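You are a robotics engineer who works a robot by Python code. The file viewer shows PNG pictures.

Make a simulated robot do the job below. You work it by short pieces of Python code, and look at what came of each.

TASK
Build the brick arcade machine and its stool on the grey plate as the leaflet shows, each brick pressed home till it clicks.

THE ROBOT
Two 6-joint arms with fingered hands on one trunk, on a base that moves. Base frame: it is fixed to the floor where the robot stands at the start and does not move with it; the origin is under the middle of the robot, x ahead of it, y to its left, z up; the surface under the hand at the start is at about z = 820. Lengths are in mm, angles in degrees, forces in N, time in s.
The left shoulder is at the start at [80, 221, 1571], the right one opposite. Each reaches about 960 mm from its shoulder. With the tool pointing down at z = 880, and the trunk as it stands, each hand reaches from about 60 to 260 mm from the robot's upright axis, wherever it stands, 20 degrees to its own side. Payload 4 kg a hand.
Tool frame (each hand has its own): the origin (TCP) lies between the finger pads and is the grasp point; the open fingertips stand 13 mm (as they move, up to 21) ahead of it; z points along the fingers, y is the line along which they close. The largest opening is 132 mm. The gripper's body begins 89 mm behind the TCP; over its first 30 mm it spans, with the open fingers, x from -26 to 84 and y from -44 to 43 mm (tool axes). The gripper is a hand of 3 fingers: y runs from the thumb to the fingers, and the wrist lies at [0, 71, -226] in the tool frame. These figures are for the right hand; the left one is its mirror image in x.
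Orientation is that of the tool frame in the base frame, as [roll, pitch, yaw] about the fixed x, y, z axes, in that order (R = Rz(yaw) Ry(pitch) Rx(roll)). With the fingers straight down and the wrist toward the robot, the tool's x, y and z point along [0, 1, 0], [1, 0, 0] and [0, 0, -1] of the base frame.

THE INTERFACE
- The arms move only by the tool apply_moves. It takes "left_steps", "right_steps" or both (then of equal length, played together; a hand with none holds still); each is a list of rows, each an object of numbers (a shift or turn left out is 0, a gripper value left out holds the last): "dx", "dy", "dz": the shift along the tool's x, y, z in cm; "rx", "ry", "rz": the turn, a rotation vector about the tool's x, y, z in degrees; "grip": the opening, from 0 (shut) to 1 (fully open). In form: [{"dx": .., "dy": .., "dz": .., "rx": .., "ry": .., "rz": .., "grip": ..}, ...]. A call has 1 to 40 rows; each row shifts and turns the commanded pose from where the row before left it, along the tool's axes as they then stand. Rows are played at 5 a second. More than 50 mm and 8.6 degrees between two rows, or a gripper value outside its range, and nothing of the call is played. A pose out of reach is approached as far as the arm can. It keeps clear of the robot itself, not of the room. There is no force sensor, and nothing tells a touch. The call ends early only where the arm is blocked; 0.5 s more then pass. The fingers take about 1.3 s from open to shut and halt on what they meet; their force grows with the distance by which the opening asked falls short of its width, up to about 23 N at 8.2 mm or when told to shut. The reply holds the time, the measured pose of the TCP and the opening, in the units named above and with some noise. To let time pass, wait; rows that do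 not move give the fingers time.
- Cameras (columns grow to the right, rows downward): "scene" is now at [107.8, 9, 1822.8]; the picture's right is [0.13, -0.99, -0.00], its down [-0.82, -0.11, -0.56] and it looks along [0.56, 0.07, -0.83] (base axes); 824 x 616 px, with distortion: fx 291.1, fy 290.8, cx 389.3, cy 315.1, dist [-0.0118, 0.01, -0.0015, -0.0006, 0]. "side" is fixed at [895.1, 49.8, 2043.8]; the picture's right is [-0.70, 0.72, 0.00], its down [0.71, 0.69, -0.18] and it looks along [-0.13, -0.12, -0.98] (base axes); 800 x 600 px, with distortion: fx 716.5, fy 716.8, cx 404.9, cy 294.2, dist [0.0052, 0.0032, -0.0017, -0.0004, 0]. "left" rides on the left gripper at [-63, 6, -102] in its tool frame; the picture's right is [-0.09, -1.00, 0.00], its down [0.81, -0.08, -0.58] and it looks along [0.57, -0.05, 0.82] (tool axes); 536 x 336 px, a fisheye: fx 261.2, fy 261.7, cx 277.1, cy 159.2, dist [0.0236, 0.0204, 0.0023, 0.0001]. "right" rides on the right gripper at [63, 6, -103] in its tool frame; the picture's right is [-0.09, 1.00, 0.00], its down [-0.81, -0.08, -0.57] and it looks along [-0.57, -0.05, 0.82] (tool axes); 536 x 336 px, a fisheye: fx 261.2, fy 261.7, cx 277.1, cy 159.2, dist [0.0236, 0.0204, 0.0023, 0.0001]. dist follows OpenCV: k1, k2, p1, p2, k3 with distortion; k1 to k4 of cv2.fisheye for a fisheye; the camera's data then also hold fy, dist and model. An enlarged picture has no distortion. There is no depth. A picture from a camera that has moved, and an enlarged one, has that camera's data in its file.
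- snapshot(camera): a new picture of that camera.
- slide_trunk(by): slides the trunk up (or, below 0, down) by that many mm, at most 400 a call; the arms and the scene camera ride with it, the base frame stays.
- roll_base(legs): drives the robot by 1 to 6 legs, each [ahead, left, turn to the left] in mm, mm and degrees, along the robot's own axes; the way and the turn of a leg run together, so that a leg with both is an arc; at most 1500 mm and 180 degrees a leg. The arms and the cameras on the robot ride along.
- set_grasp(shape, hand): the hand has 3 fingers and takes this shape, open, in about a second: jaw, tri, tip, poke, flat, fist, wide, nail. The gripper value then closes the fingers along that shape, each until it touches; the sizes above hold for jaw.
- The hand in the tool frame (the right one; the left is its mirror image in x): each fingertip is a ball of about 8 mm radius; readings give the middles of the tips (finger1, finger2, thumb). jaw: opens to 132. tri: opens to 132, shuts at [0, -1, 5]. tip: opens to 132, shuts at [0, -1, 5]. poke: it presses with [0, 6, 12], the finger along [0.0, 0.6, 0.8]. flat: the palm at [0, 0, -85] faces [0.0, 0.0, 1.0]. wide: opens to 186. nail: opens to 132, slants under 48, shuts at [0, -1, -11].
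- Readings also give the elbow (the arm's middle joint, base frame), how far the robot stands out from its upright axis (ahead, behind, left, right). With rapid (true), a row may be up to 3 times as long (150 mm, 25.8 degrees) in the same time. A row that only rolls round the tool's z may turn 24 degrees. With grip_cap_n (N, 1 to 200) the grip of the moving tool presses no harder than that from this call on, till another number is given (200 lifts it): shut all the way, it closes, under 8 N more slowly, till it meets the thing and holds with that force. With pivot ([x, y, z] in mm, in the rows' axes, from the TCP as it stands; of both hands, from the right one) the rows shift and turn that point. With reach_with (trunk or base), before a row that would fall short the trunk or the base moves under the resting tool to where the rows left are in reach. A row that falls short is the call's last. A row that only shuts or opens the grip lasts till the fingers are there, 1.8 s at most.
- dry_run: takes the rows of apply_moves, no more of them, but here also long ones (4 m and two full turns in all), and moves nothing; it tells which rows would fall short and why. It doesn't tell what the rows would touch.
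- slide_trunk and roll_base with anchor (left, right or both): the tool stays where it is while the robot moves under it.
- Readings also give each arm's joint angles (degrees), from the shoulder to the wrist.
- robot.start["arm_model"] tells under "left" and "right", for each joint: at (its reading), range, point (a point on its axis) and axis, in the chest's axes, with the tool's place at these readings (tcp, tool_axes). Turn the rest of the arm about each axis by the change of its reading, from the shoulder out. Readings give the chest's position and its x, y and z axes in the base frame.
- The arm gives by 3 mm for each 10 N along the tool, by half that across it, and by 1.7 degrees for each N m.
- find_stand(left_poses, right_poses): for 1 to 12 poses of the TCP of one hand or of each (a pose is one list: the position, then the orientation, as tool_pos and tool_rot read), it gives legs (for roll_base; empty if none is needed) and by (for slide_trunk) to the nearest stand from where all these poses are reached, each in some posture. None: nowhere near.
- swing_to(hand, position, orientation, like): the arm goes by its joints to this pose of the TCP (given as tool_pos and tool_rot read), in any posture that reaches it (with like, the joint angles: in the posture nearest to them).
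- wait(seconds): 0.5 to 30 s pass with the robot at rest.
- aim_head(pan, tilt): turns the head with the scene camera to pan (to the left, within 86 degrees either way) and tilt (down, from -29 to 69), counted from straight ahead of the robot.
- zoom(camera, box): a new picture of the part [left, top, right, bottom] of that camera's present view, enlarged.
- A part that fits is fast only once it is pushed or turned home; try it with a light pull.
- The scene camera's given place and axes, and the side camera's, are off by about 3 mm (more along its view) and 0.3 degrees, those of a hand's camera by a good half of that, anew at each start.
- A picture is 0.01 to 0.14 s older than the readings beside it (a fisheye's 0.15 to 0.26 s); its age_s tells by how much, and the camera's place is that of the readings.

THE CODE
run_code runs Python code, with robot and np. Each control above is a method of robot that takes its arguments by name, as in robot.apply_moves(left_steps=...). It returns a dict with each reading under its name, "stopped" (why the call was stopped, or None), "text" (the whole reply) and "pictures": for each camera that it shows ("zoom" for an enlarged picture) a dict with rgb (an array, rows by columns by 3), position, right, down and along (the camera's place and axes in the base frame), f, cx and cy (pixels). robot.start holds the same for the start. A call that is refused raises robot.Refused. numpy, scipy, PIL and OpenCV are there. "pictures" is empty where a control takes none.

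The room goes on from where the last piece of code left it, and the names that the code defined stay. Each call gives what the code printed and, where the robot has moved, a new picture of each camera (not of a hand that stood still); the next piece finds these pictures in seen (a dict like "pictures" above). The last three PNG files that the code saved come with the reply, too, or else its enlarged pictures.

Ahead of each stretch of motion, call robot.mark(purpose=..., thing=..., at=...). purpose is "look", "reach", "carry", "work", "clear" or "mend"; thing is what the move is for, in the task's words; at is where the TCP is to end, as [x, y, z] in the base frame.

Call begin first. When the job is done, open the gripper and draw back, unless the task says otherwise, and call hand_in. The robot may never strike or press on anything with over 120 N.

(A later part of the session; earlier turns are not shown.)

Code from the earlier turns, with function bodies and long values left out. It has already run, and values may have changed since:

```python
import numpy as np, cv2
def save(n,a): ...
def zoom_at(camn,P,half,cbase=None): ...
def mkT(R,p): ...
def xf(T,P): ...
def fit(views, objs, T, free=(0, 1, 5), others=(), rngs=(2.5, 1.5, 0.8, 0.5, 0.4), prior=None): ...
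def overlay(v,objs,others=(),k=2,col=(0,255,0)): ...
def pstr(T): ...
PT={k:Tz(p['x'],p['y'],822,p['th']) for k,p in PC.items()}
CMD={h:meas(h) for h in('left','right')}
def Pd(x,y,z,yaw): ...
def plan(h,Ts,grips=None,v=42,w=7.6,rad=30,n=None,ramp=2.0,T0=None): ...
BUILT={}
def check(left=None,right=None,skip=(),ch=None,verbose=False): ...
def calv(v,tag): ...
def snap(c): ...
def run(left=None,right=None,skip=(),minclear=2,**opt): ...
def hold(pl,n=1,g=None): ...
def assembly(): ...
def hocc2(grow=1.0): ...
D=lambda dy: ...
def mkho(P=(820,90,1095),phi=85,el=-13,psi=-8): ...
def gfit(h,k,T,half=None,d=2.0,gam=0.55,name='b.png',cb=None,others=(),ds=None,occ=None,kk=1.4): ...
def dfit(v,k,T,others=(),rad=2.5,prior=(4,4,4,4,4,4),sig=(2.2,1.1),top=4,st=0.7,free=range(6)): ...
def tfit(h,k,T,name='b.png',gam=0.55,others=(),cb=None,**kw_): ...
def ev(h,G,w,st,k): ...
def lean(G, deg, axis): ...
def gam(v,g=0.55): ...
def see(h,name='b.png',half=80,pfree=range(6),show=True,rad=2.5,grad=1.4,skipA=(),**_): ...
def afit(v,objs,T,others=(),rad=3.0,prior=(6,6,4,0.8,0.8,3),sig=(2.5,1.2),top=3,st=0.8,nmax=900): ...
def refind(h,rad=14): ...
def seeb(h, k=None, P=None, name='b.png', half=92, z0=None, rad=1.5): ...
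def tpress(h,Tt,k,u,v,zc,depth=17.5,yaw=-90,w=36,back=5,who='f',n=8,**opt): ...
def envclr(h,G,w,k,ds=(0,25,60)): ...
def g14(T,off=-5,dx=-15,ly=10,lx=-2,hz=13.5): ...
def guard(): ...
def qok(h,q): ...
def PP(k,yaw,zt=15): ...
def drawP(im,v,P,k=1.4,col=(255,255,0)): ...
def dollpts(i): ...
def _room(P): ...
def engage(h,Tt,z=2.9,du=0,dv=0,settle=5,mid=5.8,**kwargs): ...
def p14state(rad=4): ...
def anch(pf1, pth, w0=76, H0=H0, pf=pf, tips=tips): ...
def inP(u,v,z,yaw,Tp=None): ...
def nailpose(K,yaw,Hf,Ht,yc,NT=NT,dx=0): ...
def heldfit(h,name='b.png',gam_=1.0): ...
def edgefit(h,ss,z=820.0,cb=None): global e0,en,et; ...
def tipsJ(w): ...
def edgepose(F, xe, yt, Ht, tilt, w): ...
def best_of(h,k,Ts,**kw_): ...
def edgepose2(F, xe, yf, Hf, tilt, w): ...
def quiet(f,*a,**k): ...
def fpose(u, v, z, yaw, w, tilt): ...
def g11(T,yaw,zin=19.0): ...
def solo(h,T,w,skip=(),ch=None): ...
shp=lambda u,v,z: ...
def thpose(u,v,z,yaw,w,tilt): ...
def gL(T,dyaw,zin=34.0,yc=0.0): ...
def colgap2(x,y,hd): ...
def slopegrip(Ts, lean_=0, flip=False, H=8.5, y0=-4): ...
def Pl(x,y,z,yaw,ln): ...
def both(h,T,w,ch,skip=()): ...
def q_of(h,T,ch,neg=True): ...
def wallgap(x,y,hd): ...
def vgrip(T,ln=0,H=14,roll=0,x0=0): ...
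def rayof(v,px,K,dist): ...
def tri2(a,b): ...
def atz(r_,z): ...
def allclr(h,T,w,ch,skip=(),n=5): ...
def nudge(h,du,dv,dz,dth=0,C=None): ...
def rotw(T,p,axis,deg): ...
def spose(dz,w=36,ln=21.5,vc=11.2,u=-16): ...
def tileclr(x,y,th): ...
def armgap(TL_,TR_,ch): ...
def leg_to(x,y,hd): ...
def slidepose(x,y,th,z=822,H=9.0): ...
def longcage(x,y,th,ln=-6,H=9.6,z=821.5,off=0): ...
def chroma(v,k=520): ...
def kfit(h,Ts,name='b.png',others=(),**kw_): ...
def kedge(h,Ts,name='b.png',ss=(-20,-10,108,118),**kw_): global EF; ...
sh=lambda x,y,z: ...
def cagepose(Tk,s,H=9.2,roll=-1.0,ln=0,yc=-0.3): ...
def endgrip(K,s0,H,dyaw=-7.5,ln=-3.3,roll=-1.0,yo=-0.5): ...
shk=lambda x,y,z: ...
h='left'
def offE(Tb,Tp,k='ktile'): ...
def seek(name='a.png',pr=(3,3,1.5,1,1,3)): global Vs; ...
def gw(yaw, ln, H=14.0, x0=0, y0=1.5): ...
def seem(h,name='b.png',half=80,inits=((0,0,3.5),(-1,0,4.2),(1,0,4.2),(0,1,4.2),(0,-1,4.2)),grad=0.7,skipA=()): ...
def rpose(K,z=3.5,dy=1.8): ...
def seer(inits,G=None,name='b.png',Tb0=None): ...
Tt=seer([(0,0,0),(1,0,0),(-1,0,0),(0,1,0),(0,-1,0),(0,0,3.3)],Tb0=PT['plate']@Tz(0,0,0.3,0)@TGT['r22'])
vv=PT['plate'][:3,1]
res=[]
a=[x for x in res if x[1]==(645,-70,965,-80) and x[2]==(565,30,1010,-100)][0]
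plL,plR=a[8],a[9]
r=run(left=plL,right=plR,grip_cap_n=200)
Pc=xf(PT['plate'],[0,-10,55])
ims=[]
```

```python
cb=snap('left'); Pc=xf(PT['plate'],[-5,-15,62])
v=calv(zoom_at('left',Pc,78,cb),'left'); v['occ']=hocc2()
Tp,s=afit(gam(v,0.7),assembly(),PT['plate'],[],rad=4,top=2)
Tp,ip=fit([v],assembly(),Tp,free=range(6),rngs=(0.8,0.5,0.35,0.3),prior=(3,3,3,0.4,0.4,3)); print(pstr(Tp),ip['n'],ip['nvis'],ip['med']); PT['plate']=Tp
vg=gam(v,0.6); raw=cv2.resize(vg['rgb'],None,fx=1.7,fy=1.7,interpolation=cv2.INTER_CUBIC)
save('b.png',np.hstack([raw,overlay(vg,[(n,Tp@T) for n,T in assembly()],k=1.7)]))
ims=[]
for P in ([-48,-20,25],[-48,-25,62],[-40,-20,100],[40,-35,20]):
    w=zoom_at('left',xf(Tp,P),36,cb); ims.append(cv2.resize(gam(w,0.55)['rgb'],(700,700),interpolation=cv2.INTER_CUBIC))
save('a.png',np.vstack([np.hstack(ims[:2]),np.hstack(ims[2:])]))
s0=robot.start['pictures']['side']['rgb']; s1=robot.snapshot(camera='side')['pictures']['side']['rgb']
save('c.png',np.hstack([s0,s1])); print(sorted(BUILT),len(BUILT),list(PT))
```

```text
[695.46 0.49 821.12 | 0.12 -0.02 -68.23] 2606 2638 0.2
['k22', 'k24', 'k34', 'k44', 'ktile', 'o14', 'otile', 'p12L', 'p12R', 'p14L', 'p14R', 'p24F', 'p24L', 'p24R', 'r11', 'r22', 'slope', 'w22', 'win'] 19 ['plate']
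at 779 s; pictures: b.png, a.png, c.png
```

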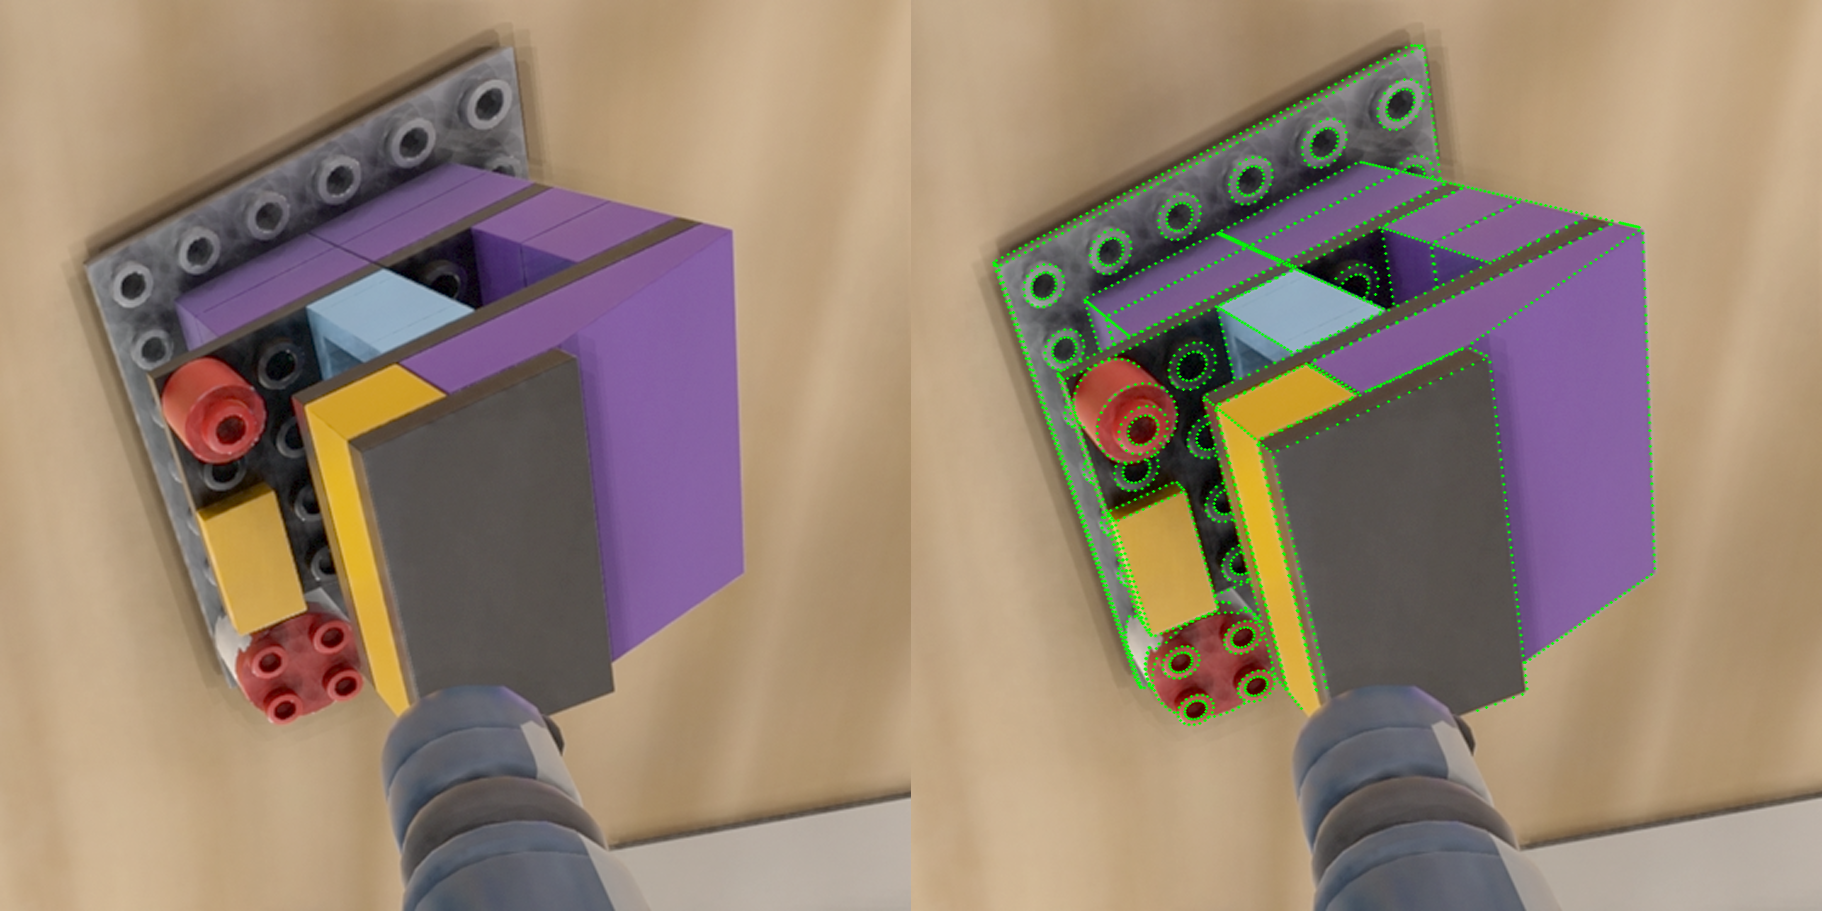

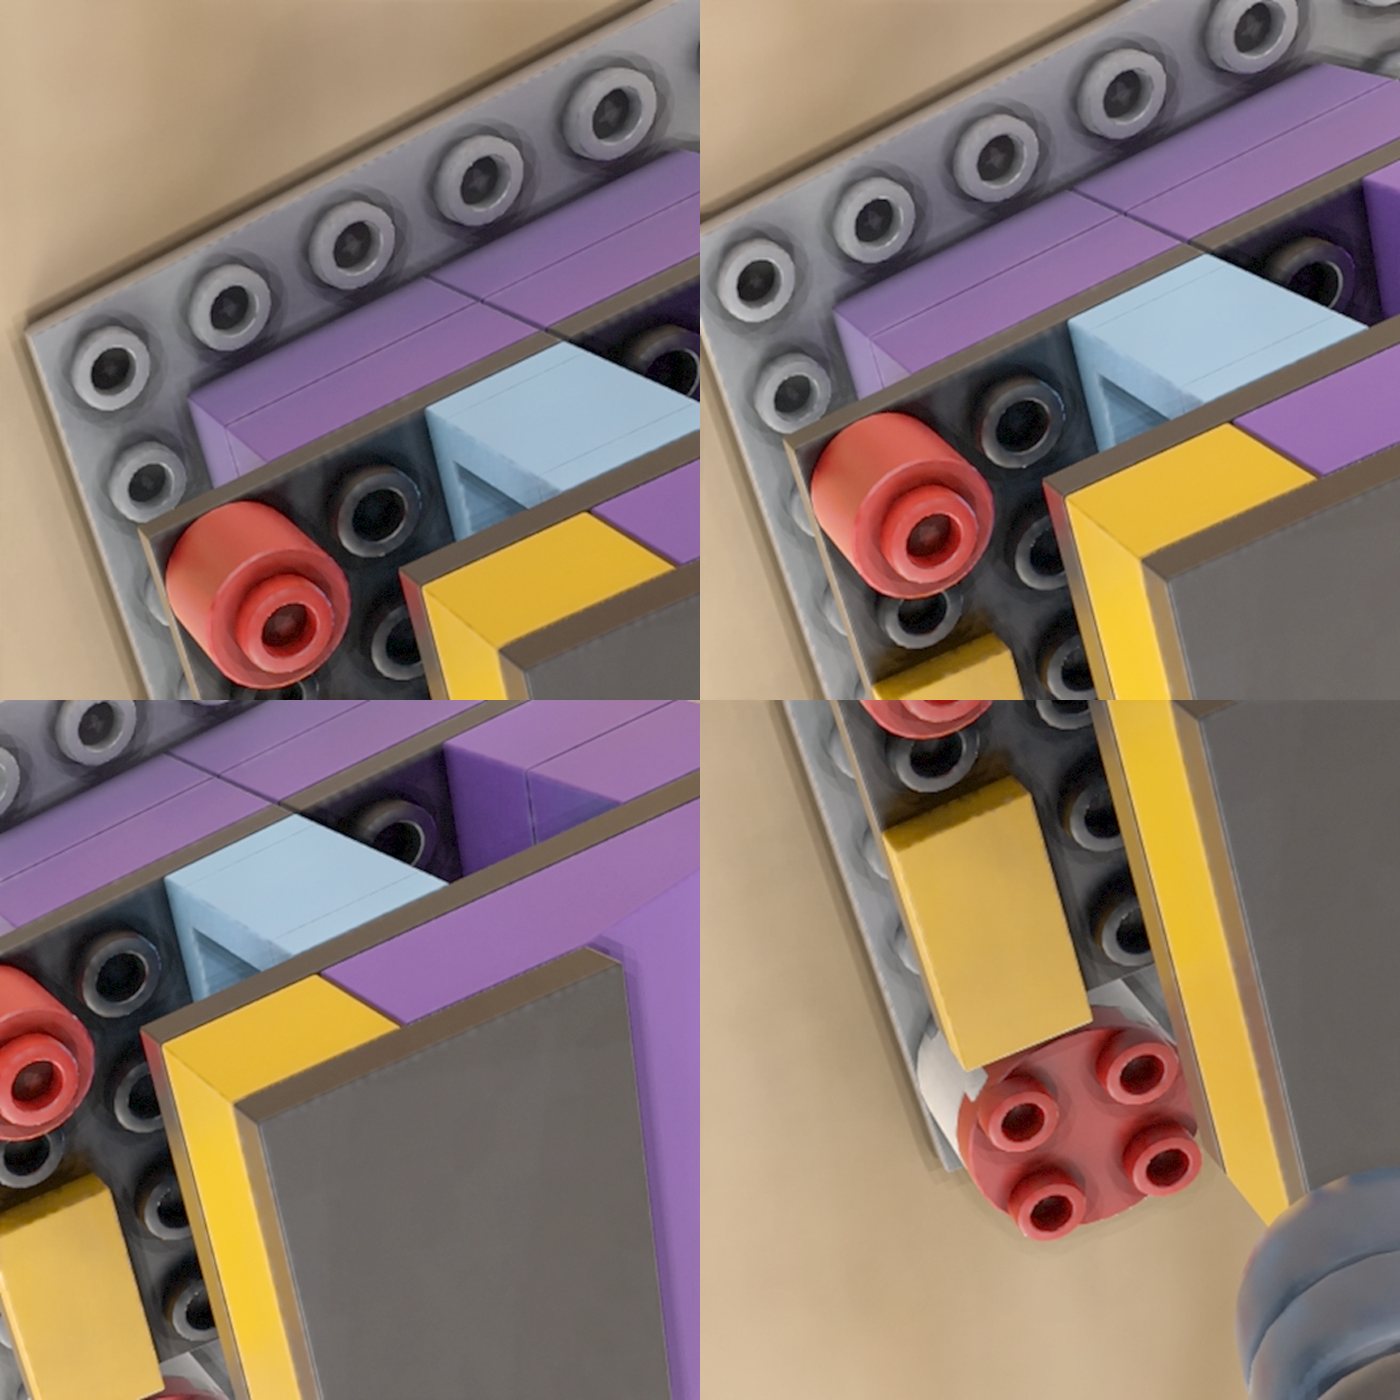

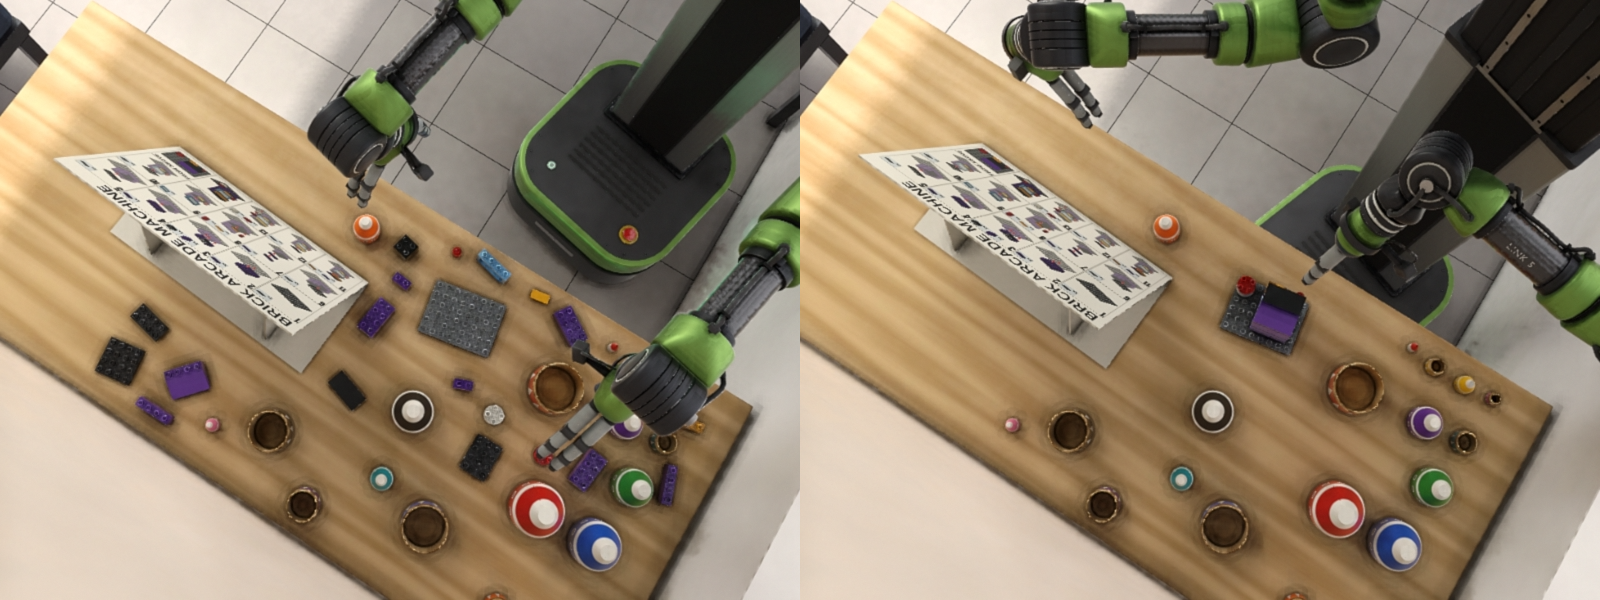

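Request:
hand_in()

```text
Handed in.
```

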